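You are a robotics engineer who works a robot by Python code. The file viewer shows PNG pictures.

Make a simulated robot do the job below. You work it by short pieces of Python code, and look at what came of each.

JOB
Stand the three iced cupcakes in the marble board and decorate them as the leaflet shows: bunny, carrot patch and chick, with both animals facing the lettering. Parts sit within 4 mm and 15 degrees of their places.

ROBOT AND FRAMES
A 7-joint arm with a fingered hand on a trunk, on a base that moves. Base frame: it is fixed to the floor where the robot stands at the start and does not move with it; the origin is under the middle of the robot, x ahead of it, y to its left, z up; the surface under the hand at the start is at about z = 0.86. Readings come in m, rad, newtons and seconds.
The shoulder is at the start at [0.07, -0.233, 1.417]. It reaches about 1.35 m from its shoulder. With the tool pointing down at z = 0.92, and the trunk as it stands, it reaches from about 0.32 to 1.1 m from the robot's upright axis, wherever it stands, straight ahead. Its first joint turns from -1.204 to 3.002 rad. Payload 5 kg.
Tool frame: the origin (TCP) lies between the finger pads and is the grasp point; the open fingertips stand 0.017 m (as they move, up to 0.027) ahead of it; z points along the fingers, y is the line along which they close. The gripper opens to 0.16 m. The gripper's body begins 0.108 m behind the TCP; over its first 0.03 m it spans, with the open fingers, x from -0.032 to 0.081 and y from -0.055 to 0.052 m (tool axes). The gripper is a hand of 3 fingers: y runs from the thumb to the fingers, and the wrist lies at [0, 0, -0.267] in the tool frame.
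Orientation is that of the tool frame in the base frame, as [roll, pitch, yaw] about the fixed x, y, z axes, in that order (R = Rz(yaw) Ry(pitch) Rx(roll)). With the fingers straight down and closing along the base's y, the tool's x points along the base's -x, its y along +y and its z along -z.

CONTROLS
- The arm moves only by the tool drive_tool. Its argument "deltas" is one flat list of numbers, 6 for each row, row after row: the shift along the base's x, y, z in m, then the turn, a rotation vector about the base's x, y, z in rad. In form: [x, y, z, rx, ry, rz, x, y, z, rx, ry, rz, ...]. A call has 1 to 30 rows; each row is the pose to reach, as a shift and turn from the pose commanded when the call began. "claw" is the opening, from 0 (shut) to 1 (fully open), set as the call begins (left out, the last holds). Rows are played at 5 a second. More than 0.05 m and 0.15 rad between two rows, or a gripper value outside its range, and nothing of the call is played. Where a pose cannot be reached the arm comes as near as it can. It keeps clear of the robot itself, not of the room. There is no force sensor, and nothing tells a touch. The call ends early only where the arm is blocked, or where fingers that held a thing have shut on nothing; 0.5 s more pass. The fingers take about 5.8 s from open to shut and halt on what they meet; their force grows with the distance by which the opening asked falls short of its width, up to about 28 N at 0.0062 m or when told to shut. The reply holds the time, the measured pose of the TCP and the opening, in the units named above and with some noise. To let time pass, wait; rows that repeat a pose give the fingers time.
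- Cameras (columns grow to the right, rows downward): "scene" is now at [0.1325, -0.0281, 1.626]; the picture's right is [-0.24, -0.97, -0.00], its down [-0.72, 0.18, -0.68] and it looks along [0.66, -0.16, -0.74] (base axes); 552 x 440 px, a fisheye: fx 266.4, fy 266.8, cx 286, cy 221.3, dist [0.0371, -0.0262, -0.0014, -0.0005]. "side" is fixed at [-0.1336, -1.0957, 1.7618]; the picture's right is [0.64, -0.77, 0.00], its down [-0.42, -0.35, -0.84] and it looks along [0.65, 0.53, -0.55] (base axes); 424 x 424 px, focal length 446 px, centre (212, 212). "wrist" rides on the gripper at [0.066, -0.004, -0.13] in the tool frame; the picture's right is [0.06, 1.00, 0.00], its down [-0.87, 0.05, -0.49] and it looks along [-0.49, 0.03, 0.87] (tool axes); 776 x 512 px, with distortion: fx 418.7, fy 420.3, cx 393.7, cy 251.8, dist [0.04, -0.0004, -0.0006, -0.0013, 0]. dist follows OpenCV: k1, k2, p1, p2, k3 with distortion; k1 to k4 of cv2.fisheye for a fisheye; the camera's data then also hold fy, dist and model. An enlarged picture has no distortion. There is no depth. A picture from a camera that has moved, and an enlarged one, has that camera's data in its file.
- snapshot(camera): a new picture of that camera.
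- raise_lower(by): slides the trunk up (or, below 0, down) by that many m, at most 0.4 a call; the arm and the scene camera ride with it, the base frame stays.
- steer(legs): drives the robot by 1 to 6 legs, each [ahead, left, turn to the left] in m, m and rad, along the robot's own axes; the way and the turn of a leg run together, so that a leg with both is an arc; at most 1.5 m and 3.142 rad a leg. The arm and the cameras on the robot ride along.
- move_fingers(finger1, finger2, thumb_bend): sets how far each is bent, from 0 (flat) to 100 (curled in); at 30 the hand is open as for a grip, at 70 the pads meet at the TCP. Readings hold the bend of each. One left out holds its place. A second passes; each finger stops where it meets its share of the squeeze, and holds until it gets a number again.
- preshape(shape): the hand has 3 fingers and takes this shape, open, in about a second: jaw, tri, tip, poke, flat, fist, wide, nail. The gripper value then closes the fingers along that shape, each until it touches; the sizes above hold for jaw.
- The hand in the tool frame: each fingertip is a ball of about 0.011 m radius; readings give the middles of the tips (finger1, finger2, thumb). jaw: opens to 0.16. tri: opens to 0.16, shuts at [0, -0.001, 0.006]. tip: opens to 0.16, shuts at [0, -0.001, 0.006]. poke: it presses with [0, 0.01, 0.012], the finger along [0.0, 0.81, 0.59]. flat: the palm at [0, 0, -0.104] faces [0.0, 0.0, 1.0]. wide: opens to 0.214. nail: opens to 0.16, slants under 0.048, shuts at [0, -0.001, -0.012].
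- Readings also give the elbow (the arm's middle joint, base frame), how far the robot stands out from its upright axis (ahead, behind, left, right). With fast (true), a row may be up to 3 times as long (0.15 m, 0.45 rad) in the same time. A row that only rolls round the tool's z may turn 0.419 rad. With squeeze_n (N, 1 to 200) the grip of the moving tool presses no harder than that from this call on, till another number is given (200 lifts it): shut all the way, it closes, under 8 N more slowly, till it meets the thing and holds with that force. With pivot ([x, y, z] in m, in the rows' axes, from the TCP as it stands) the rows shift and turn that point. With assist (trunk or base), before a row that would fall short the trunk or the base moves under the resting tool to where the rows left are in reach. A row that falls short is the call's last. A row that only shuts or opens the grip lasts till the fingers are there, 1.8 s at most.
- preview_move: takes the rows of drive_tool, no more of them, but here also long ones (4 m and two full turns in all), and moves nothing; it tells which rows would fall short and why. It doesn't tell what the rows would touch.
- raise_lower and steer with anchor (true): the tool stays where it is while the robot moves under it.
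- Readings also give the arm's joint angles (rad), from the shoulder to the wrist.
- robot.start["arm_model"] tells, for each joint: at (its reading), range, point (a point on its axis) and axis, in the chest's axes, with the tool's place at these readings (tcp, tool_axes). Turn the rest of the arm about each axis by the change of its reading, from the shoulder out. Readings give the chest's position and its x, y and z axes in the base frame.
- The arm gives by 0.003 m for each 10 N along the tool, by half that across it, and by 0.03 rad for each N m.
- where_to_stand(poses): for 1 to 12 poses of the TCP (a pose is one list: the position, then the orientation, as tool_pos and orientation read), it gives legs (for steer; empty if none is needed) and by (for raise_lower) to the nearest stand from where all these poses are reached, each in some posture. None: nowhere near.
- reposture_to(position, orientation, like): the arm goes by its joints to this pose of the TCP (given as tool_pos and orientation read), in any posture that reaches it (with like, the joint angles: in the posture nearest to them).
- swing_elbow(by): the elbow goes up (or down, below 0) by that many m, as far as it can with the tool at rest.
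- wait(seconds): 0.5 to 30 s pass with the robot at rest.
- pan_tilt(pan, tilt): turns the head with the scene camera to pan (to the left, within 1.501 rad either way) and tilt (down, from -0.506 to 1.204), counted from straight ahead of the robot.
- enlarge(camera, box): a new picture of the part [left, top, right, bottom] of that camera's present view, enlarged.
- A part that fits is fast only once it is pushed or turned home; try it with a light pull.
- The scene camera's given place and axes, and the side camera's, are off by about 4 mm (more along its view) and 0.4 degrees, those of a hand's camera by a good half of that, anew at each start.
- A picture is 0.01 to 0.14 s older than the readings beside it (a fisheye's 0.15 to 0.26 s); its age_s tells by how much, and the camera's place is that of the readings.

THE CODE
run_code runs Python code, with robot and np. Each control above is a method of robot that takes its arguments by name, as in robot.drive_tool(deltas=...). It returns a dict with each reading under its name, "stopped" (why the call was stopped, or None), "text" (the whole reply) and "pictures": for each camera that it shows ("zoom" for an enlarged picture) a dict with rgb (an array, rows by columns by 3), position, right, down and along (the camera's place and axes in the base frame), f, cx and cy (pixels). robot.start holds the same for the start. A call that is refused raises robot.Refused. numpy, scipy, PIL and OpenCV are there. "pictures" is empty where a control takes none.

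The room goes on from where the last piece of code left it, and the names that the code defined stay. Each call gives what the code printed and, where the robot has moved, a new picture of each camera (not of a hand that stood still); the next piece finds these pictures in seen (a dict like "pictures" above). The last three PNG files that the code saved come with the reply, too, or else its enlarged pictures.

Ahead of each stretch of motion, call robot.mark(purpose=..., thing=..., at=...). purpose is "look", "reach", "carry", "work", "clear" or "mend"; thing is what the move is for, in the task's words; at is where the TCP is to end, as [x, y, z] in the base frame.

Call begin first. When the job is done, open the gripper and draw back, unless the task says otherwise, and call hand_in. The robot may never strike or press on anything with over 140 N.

Request:
begin()

```text
The code runs in /workdir/runs/start0.
t: 0.0
tool_pos: [0.579, -0.5536, 1.1624]
orientation: [3.141, 0.0, 3.141]
grip_width: 0.1601
shape: jaw
bend: [30.0, 30.0, 30.0]
fingertips: [[0.0153, 0.0902, 0.0063], [-0.0152, 0.0903, 0.0075], [0.0, -0.0917, 0.0053]]
joint angles: [-0.36, 2.093, 0.211, 2.082, -1.161, 0.323, 0.731]
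elbow: [0.2057, -0.7171, 1.6741]
trunk travel left (down, up): [-0.807, 0.133]
robot x, y, heading: [0.0007, 0.0025, -0.002]
stands out: [0.639, 0.28, 0.28, 0.827]
chest position: [0.0036, -0.0082, 1.4177]
chest axes: [[1.0, 0.0, -0.0028], [0.0, 1.0, 0.0057], [0.0028, -0.0057, 1.0]]
head pan, tilt: [-0.237, 0.826]
at 0 s; pictures: scene, wrist, side
```

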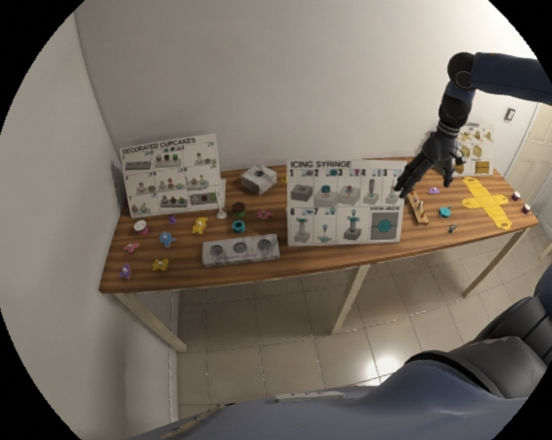

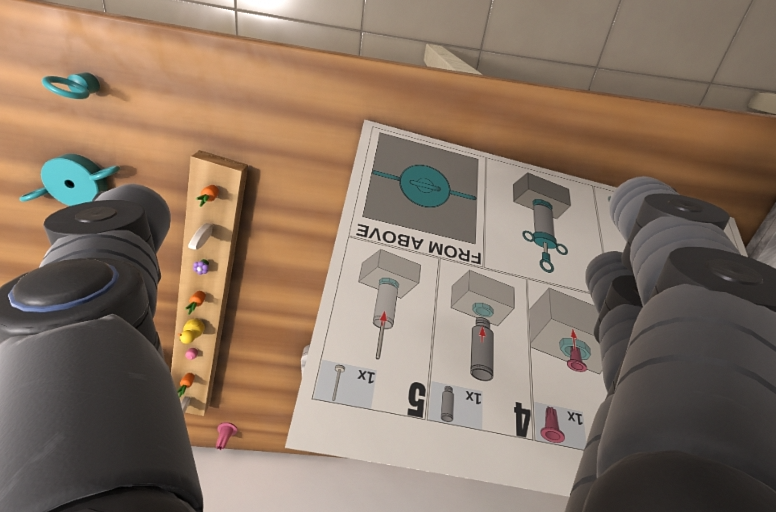

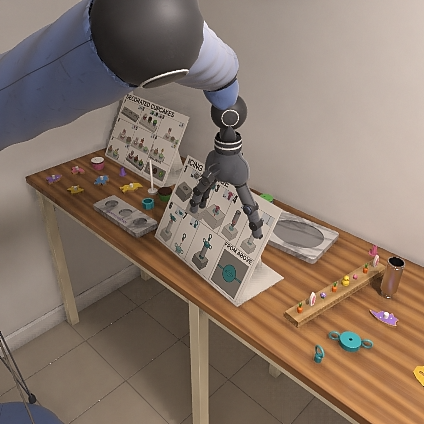

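```python
from PIL import Image
import json
print(robot.start.keys())
print(robot.start['arm_model'])
def save(p,name):
    Image.fromarray(np.asarray(p['rgb']).astype(np.uint8)).save(name)
r=robot.enlarge(camera='scene',box=[115,125,230,225]); z1=r['pictures']['zoom']; save(z1,'a.png'); print({k:v for k,v in z1.items() if k!='rgb'}, z1['rgb'].shape)
r=robot.enlarge(camera='scene',box=[100,160,300,300]); z2=r['pictures']['zoom']; save(z2,'b.png')
r=robot.enlarge(camera='side',box=[240,180,424,380]); z3=r['pictures']['zoom']; save(z3,'c.png')
print(r['text'])
```

```text
dict_keys(['stopped', 'text', 't', 'tool_pos', 'orientation', 'grip_width', 'shape', 'bend', 'fingertips', 'joint angles', 'elbow', 'trunk travel left (down, up)', 'robot x, y, heading', 'stands out', 'chest position', 'chest axes', 'head pan, tilt', 'pictures', 'arm_model'])
{'at': [-0.35901, 2.09265, 0.21136, 2.08253, -1.16012, 0.32289, 0.73077], 'range': [[-1.15192, 2.96706], [-0.40143, 2.56563], [-2.56563, 2.56563], [0.03491, 2.51327], [-1.46608, 1.46608], [-2.00713, 2.00713], [-3.00197, 3.00197]], 'point': [[0.066, -0.1372, 0.0015], [0.066, -0.2252, 0.002], [0.0953, -0.3708, 0.0815], [0.2005, -0.7066, 0.2607], [0.5506, -0.5153, 0.1117], [0.571, -0.5385, 0.0227], [0.5712, -0.5391, -0.0323]], 'axis': [[0.0, -1.0, 0.0057], [-0.9372, 0.002, 0.3487], [0.1738, -0.8643, 0.4721], [0.099, 0.4923, 0.8648], [0.6313, -0.7028, 0.3278], [0.7448, 0.6673, -0.0035], [0.0048, -0.0106, -0.9999]], 'slides': [False, False, False, False, False, False, False], 'tcp': [0.5723, -0.5413, -0.244], 'tool_axes': [[-1.0, 0.0002, -0.0048], [0.0002, 0.9999, -0.0106], [0.0048, -0.0106, -0.9999]]}
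{'position': array([ 0.1325, -0.0281,  1.626 ]), 'right': array([-0.2351, -0.972 , -0.0049]), 'down': array([-0.716 ,  0.1766, -0.6754]), 'along': array([ 0.6573, -0.1553, -0.7374]), 'f': 980.2, 'cx': 760.6, 'cy': 482.0, 'age_s': 0.193} (552, 552, 3)
2.12 times; it has an f, cx and cy of its own
at 0 s; pictures: a.png, b.png, c.png
```

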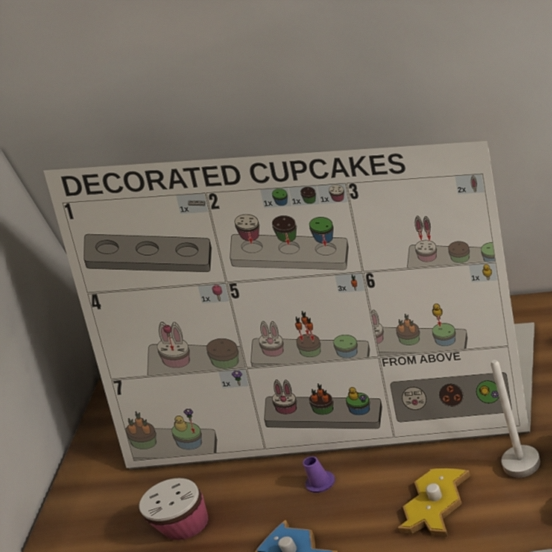

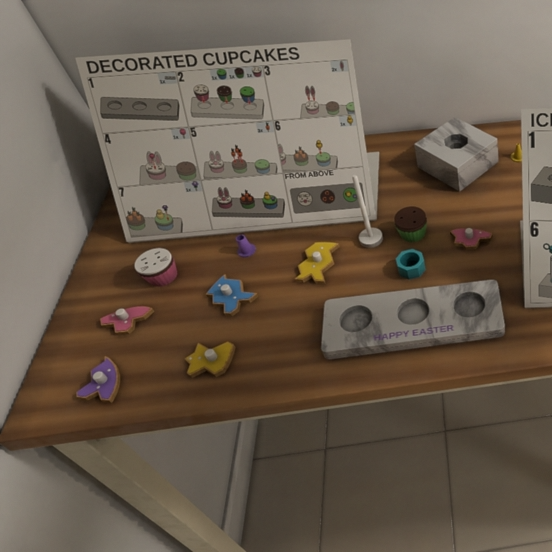

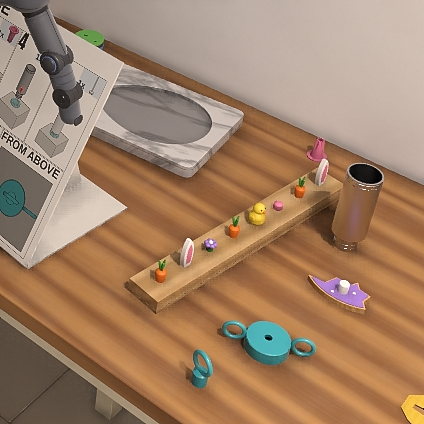

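```python
def zoom(cam,box,name=None,scale=2):
    r=robot.enlarge(camera=cam,box=[float(b) for b in box]); z=r['pictures']['zoom']
    if name:
        im=Image.fromarray(np.asarray(z['rgb']).astype(np.uint8))
        im=im.resize((int(im.width*scale),int(im.height*scale)),Image.LANCZOS); im.save(name)
    print(r['text'][:100])
    return z
za=zoom('scene',[120,135,185,200],'a.png')
zb=zoom('scene',[165,135,225,195],'b.png')
zc=zoom('scene',[160,165,225,220],'c.png')
```

```text
6.07 times; it has an f, cx and cy of its own
7.70 times; it has an f, cx and cy of its own
7.33 times; it has an f, cx and cy of its own
at 0 s; pictures: a.png, b.png, c.png
```

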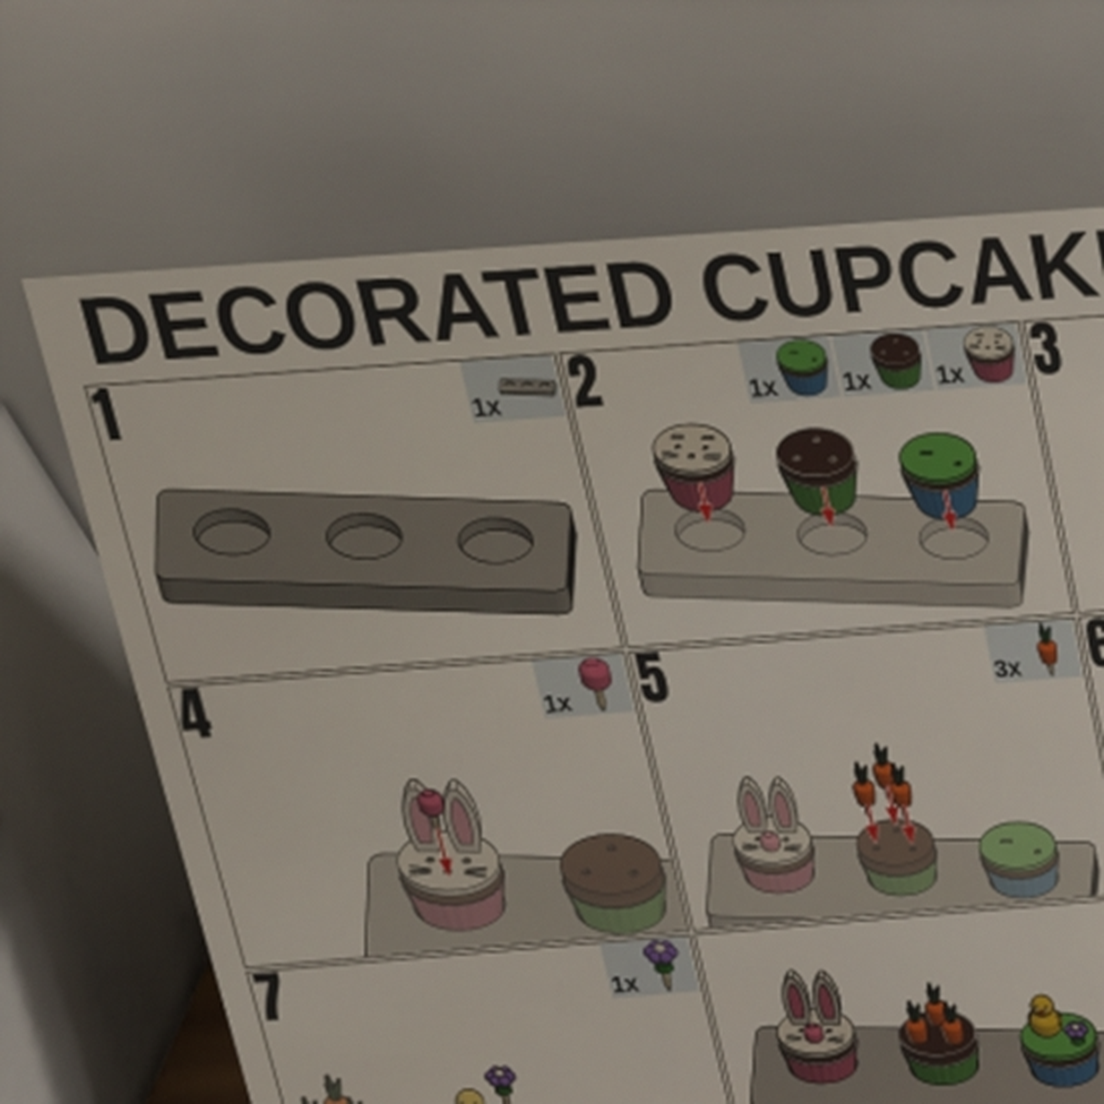

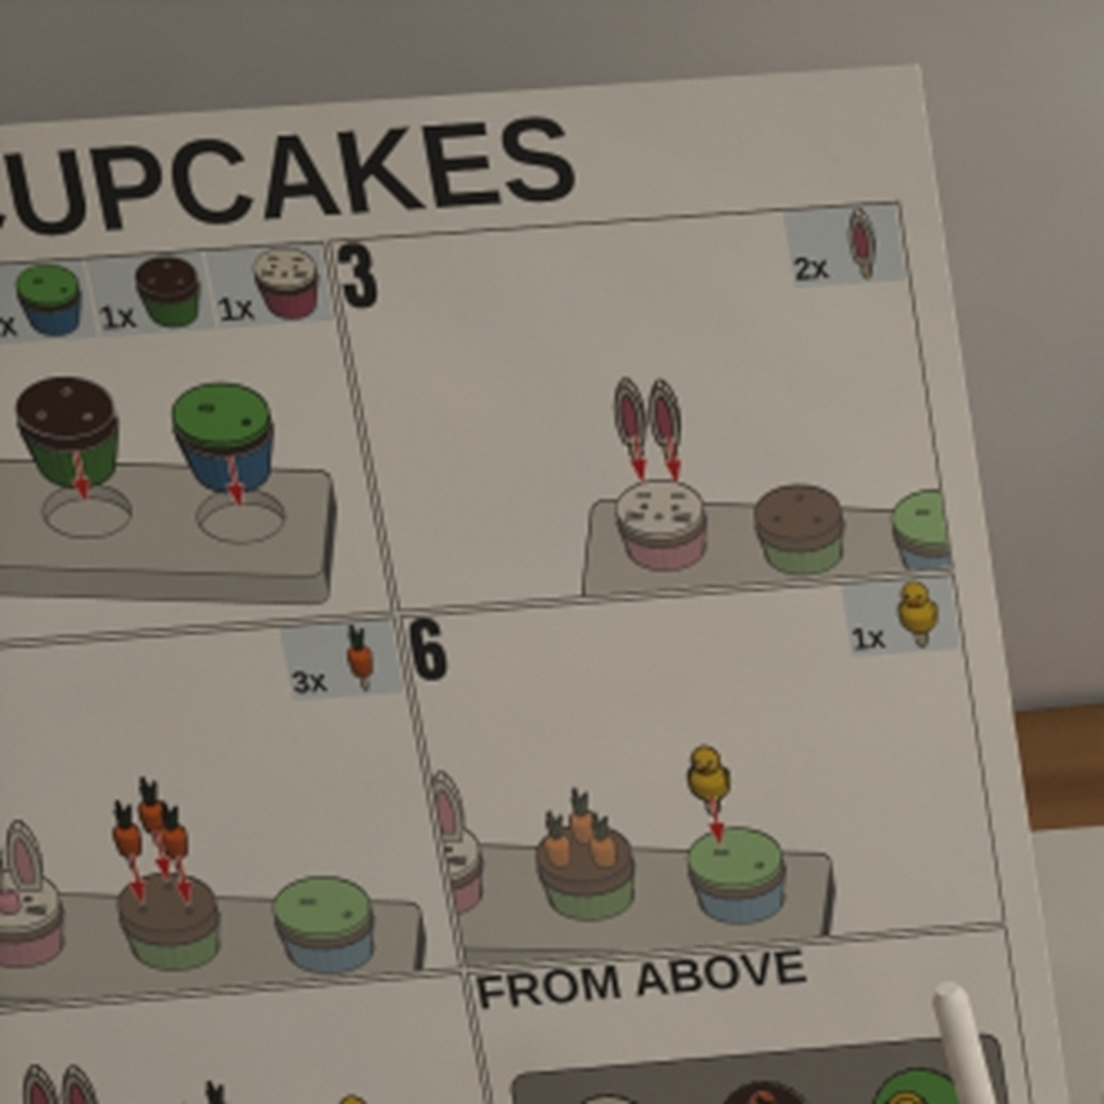

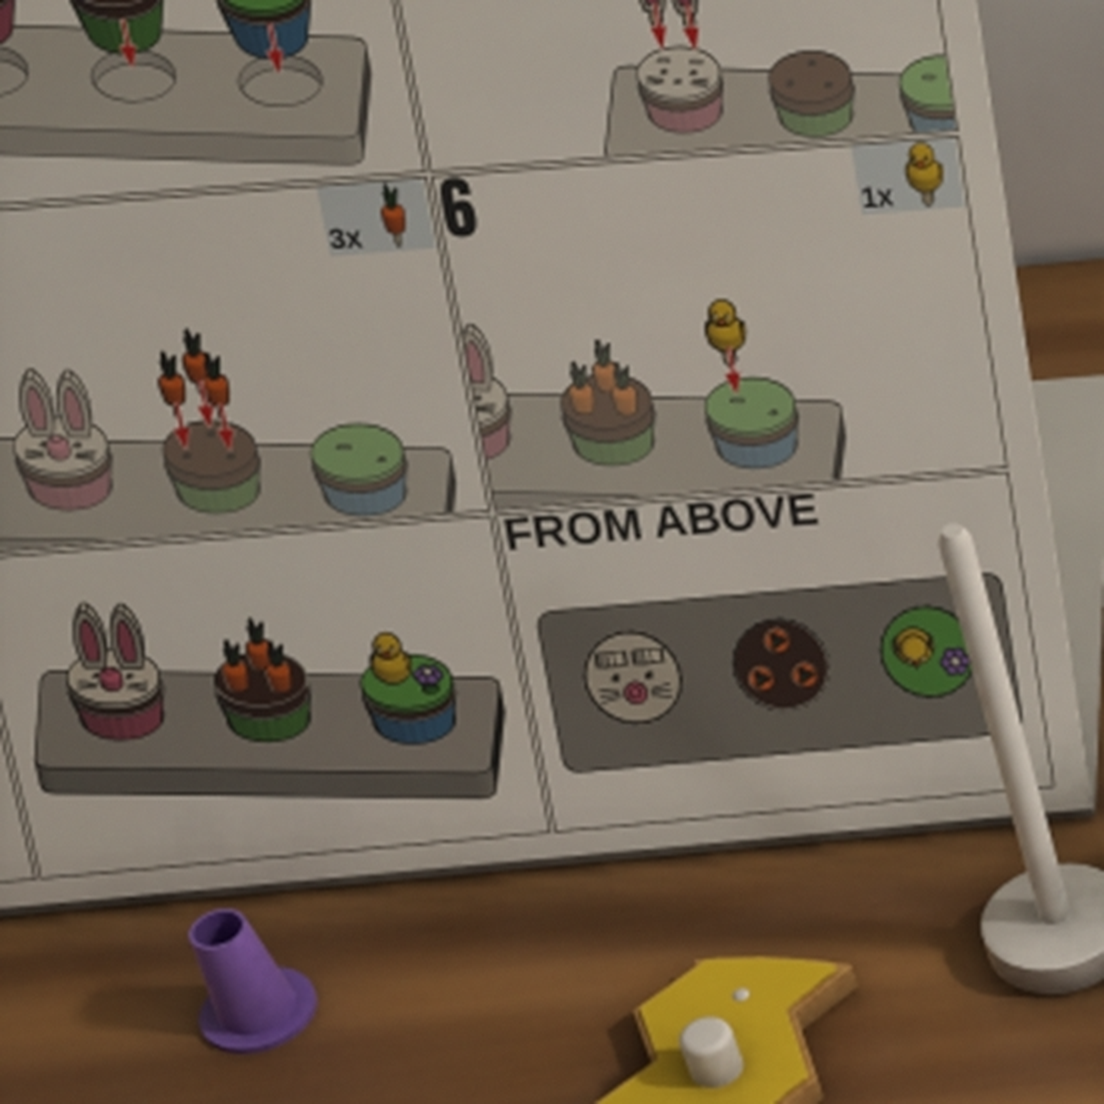

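```python
zd=zoom('scene',[195,190,290,280],'a.png')
ze=zoom('side',[275,230,395,350],'b.png',2.5)
zf=zoom('side',[225,160,345,280],'c.png',2.5)
```

```text
5.53 times; it has an f, cx and cy of its own
3.53 times; it has an f, cx and cy of its own
3.53 times; it has an f, cx and cy of its own
at 0 s; pictures: a.png, b.png, c.png
```

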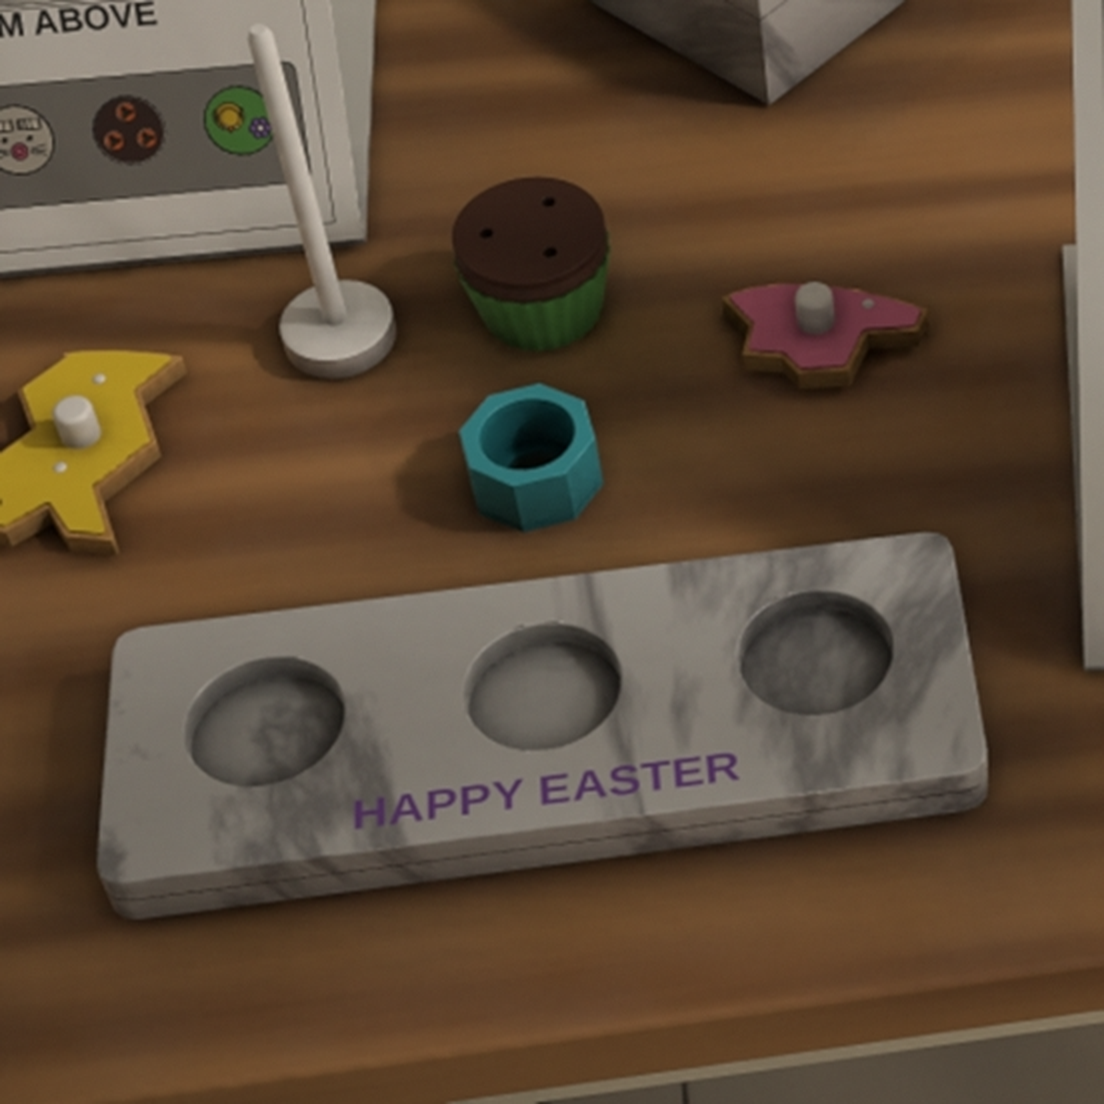

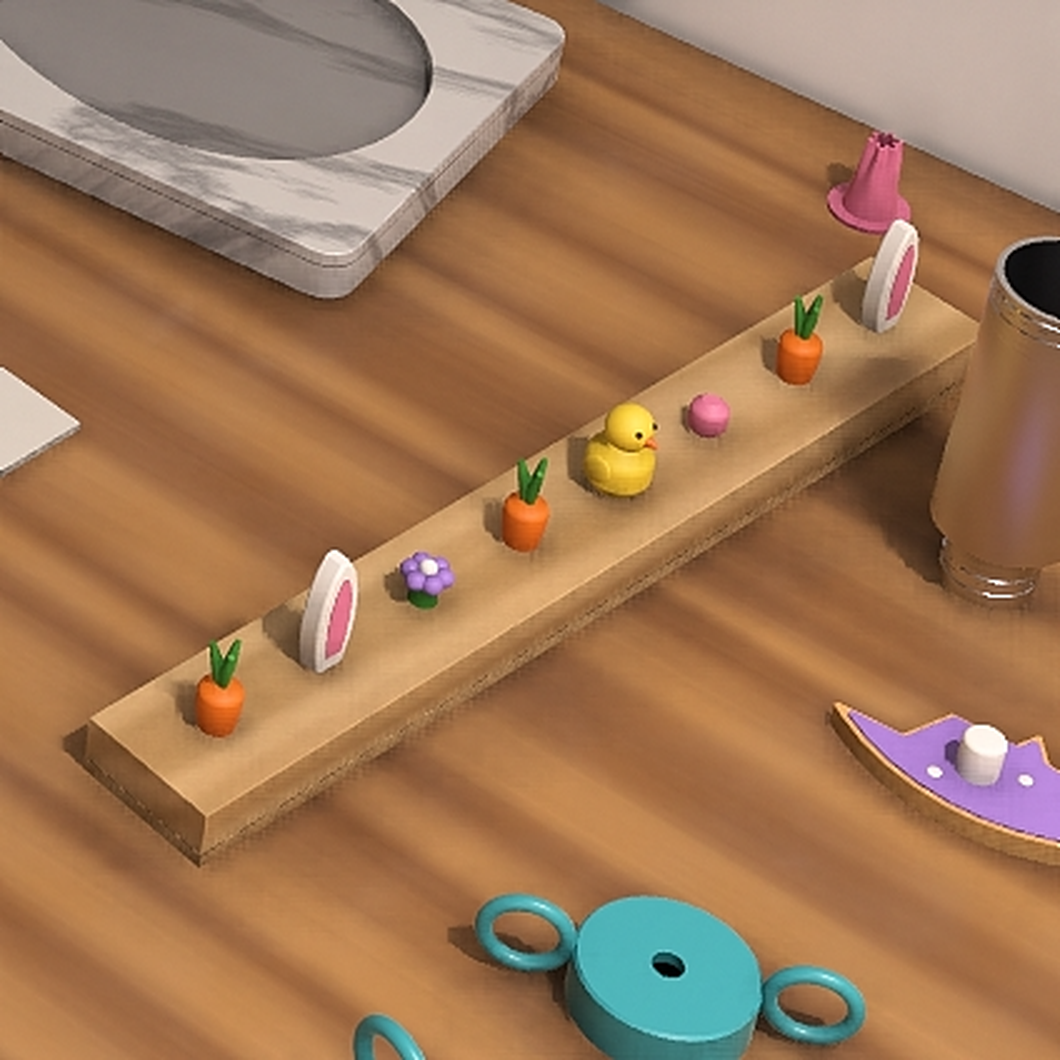

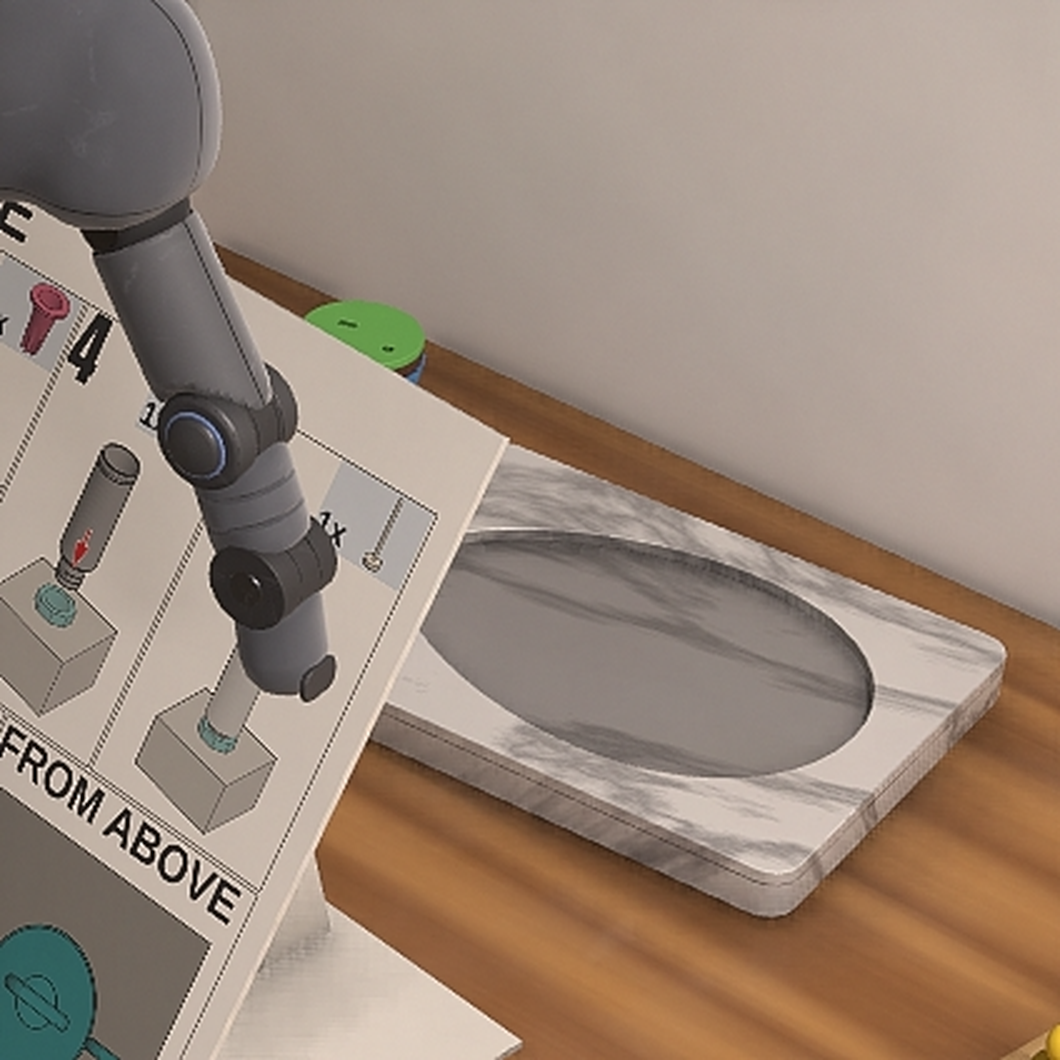

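```python
zg=zoom('wrist',[130,140,280,290],'a.png',1.5)
zh=zoom('wrist',[120,280,270,430],'b.png',1.5)
zi=zoom('scene',[385,165,465,245],'c.png',2)
```

```text
3.45 times; it has an f, cx and cy of its own
3.47 times; it has an f, cx and cy of its own
5.06 times; it has an f, cx and cy of its own
at 0 s; pictures: a.png, b.png, c.png
```

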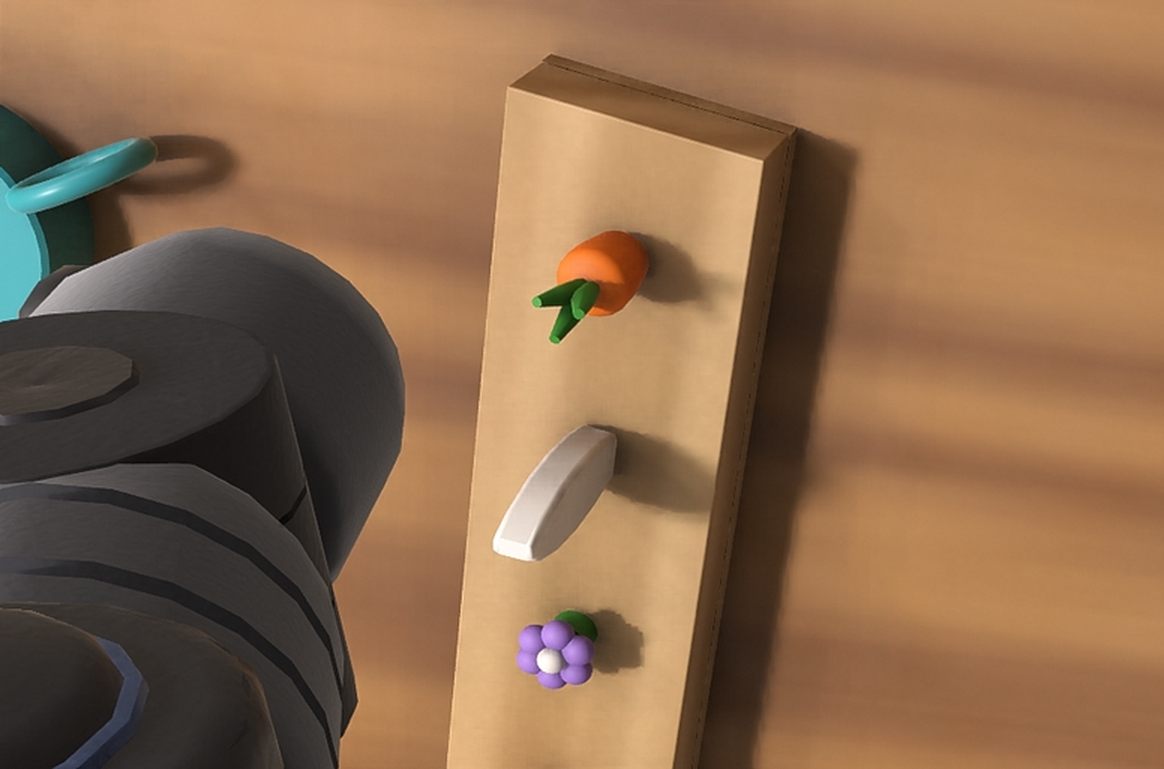

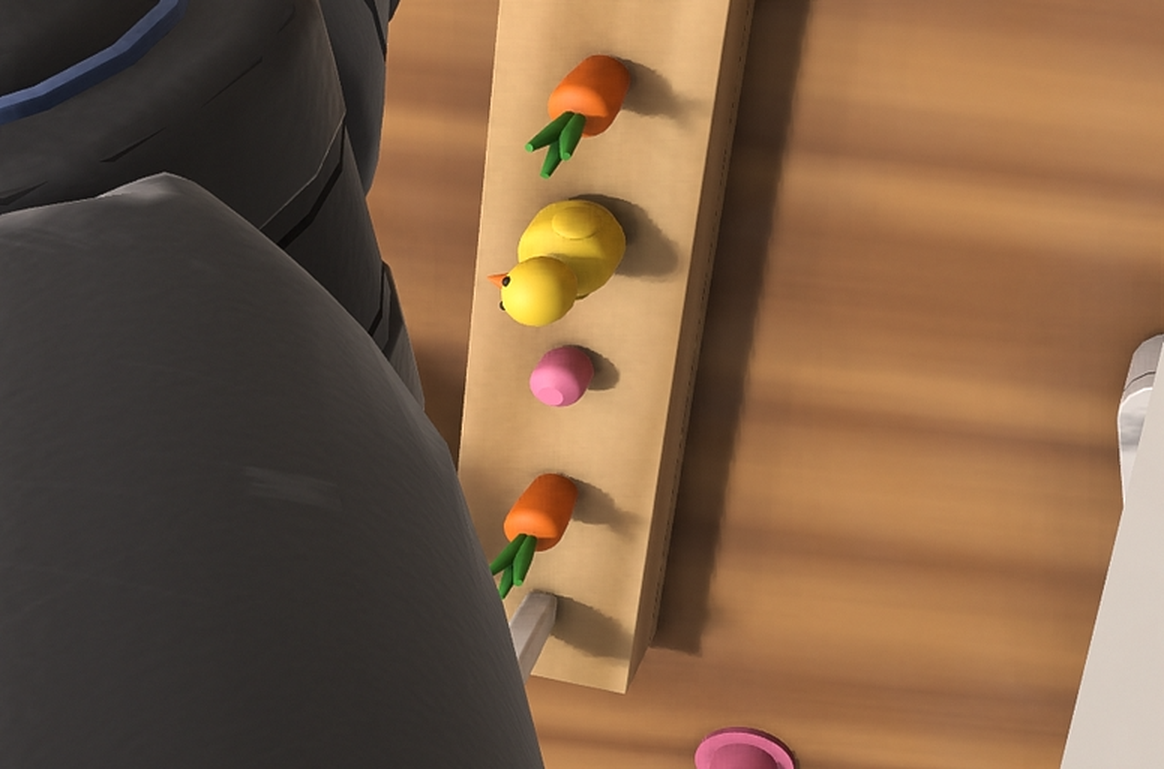

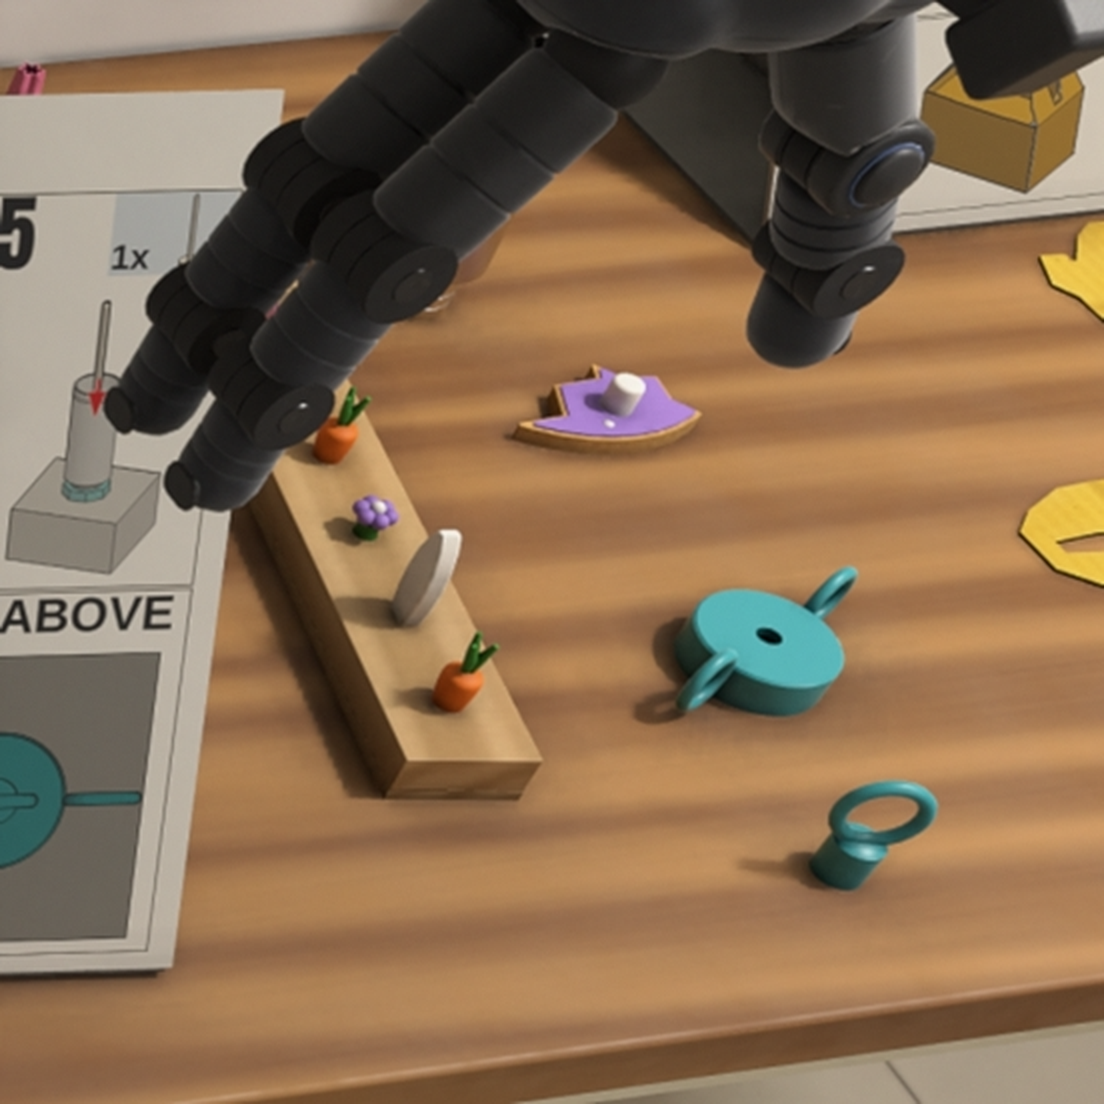

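```python
import cv2
from scipy.spatial.transform import Rotation as Rot
np.set_printoptions(precision=4,suppress=True,linewidth=160)
def camR(p): return np.array([p['right'],p['down'],p['along']],float).T
def ray(p,u,v):
    if 'dist' in p and p.get('dist') is not None:
        K=np.array([[p['f'],0,p['cx']],[0,p.get('fy',p['f']),p['cy']],[0,0,1]],float)
        pt=np.array([[[u,v]]],float)
        if 'fish' in str(p.get('model')): x,y=cv2.fisheye.undistortPoints(pt,K,np.array(p['dist'],float))[0,0]
        else: x,y=cv2.undistortPoints(pt,K,np.array(p['dist'],float))[0,0]
    else:
        x=(u-p['cx'])/p['f']; y=(v-p['cy'])/p.get('fy',p['f'])
    d=camR(p)@np.array([x,y,1.]); return np.array(p['position'],float), d/np.linalg.norm(d)
def onz(p,u,v,z,s=1):
    o,d=ray(p,u/s,v/s); return o+d*(z-o[2])/d[2]
def proj(p,P,s=1):
    q=np.linalg.solve(camR(p),np.array(P,float)-np.array(p['position']))
    return np.array([q[0]/q[2]*p['f']+p['cx'],q[1]/q[2]*p.get('fy',p['f'])+p['cy']])*s
def tri(*obs):
    A=np.zeros((3,3));b=np.zeros(3);rs=[]
    for (p,u,v,s) in obs:
        o,d=ray(p,u/s,v/s);M=np.eye(3)-np.outer(d,d);A+=M;b+=M@o;rs.append((o,M))
    X=np.linalg.solve(A,b)
    return X,np.array([np.linalg.norm(M@(X-o)) for o,M in rs])
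print({k:v for k,v in robot.start['pictures']['wrist'].items() if k!='rgb'})
print({k:v for k,v in zg.items() if k!='rgb'})
print('flower top',tri((ze,429,567,2.5),(zg,549,660,1.5),(zi,380,507,2)))
print('rack corner near right',tri((ze,204,816,2.5),(zg,508,87,1.5),(zi,541,762,2)))
print('rack corner near left',tri((ze,91,720,2.5),(zg,763,161,1.5),(zi,408,760,2)))
print('rack corner near right bottom',tri((ze,201,866,2.5),(zg,550,54,1.5),(zi,519,799,2)))
print('ear1 top',tri((ze,343,555,2.5),(zg,515,551,1.5),(zi,450,533,2)))
zj=zoom('side',[70,140,190,260],'a.png',2.5)
zk=zoom('scene',[110,200,190,280],'b.png',2)
zl=zoom('side',[235,175,295,235],'c.png',2.5)
```

```text
{'position': array([ 0.5128, -0.5596,  1.2921]), 'right': array([-0.0636,  0.998 ,  0.0002]), 'down': array([0.8695, 0.0553, 0.4907]), 'along': array([ 0.4897,  0.0314, -0.8713]), 'f': 418.7, 'cx': 393.7, 'cy': 251.8, 'fy': 420.3, 'dist': array([ 0.04  , -0.0004, -0.0006, -0.0013,  0.    ]), 'model': 'radial', 'age_s': 0.026}
{'position': array([ 0.5128, -0.5596,  1.2921]), 'right': array([-0.0636,  0.998 ,  0.0002]), 'down': array([0.8695, 0.0553, 0.4907]), 'along': array([ 0.4897,  0.0314, -0.8713]), 'f': 1446.2, 'cx': 1030.3, 'cy': 382.0, 'age_s': 0.026}
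flower top (array([ 0.7664, -0.7566,  0.8997]), array([0.0045, 0.002 , 0.0037]))
rack corner near right (array([ 0.6449, -0.7501,  0.8841]), array([0.0045, 0.003 , 0.0024]))
rack corner near left (array([ 0.6571, -0.7034,  0.8838]), array([0.0045, 0.0026, 0.0027]))
rack corner near right bottom (array([ 0.645 , -0.7511,  0.8629]), array([0.004 , 0.0027, 0.0026]))
ear1 top (array([ 0.7236, -0.7453,  0.9282]), array([0.0035, 0.0022, 0.0031]))
3.53 times; it has an f, cx and cy of its own
5.12 times; it has an f, cx and cy of its own
7.07 times; it has an f, cx and cy of its own
at 0 s; pictures: a.png, b.png, c.png
```

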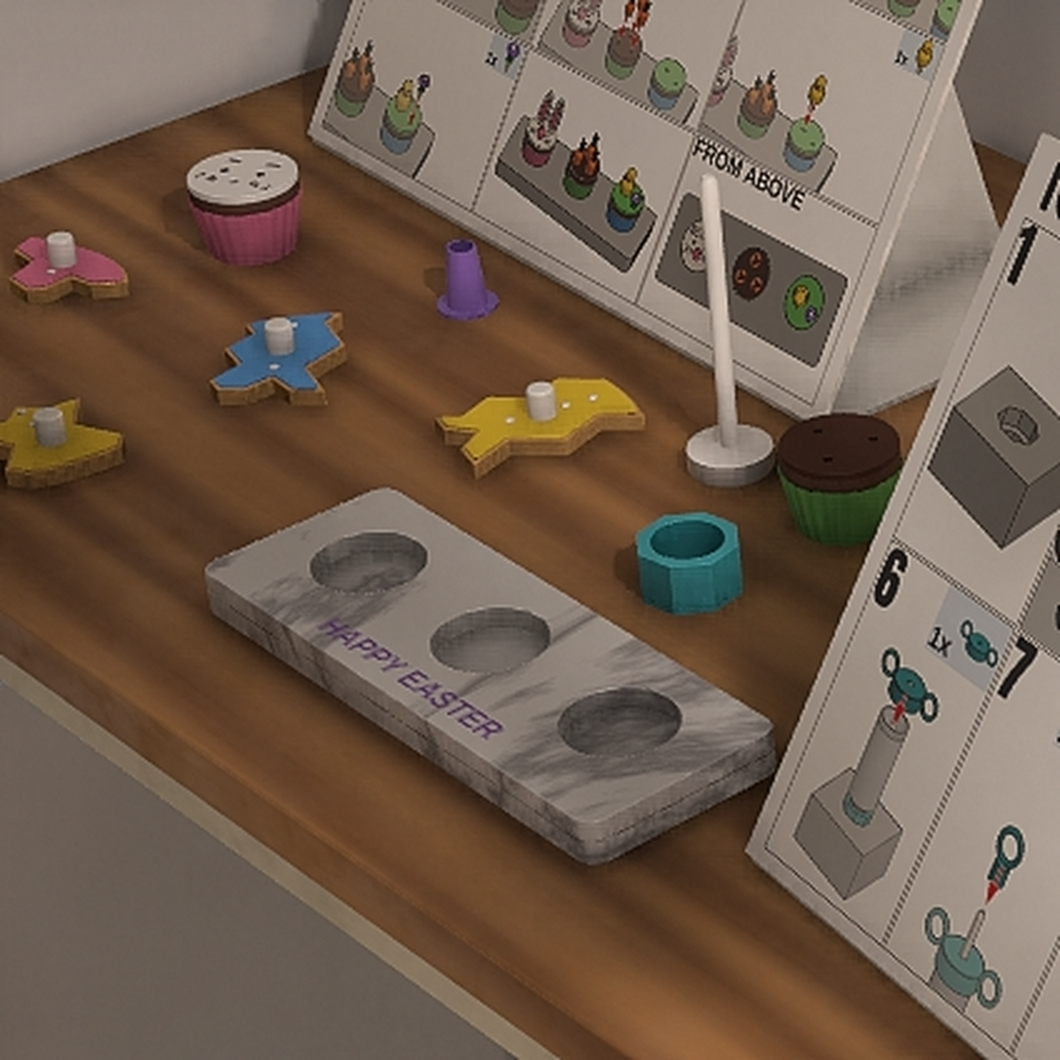

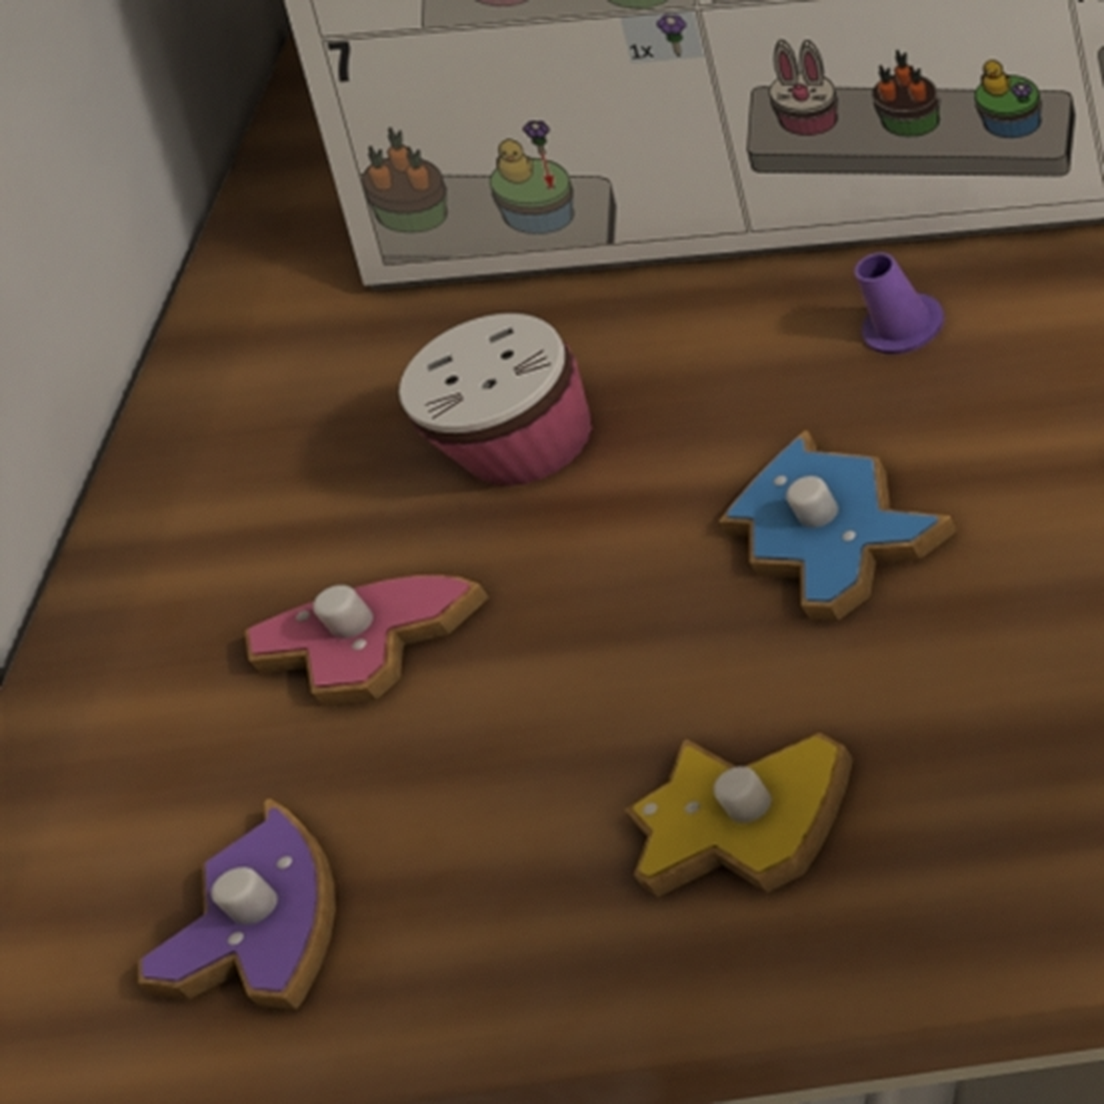

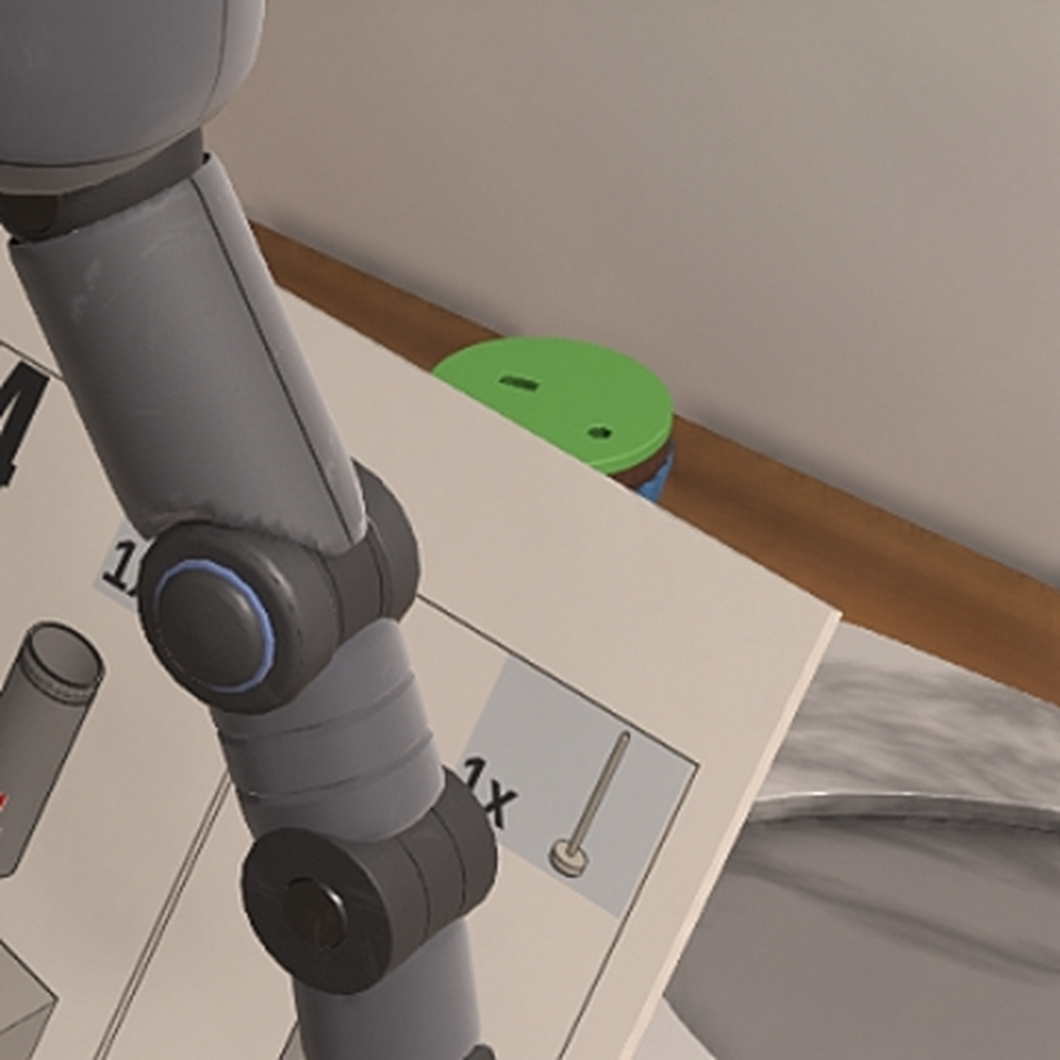

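```python
print('hole L',tri((zj,369,563,2.5),(zd,265,721,2)))
print('hole M',tri((zj,490,640,2.5),(zd,543,686,2)))
print('hole R',tri((zj,619,721,2.5),(zd,815,652,2)))
print('choc top',tri((zj,839,444,2.5),(zd,529,230,2)))
print('plunger top',tri((zj,709,178,2.5),(zd,260,32,2)))
print('bunny nose',tri((zj,236,182,2.5),(zk,489,384,2)))
print('teal nut',tri((zj,688,538,2.5),(zd,528,434,2)))
print('green top',onz(zl,552,402,0.908,2.5), onz(zl,519,383,0.908,2.5),onz(zl,600,432,0.908,2.5))
S0=robot.start['pictures']
zs1=zoom('scene',[275,145,415,255],'a.png',2)
zs2=zoom('side',[90,80,330,320],'b.png',2.5)
```

```text
hole L (array([0.7181, 0.0881, 0.8792]), array([0.0028, 0.0028]))
hole M (array([0.7099, 0.0022, 0.8803]), array([0.0029, 0.0029]))
hole R (array([ 0.7021, -0.0832,  0.8813]), array([0.0027, 0.0027]))
choc top (array([ 0.8944, -0.0178,  0.8986]), array([0.0042, 0.0042]))
plunger top (array([0.8963, 0.0542, 1.0031]), array([0.0039, 0.0039]))
bunny nose (array([0.8922, 0.3936, 0.894 ]), array([0.0034, 0.0034]))
teal nut (array([ 0.8138, -0.0057,  0.8833]), array([0.0032, 0.0032]))
green top [ 1.0748 -0.3585  0.908 ] [ 1.0768 -0.349   0.908 ] [ 1.0711 -0.3728  0.908 ]
3.58 times; it has an f, cx and cy of its own
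1.77 times; it has an f, cx and cy of its own
at 0 s; pictures: a.png, b.png
```

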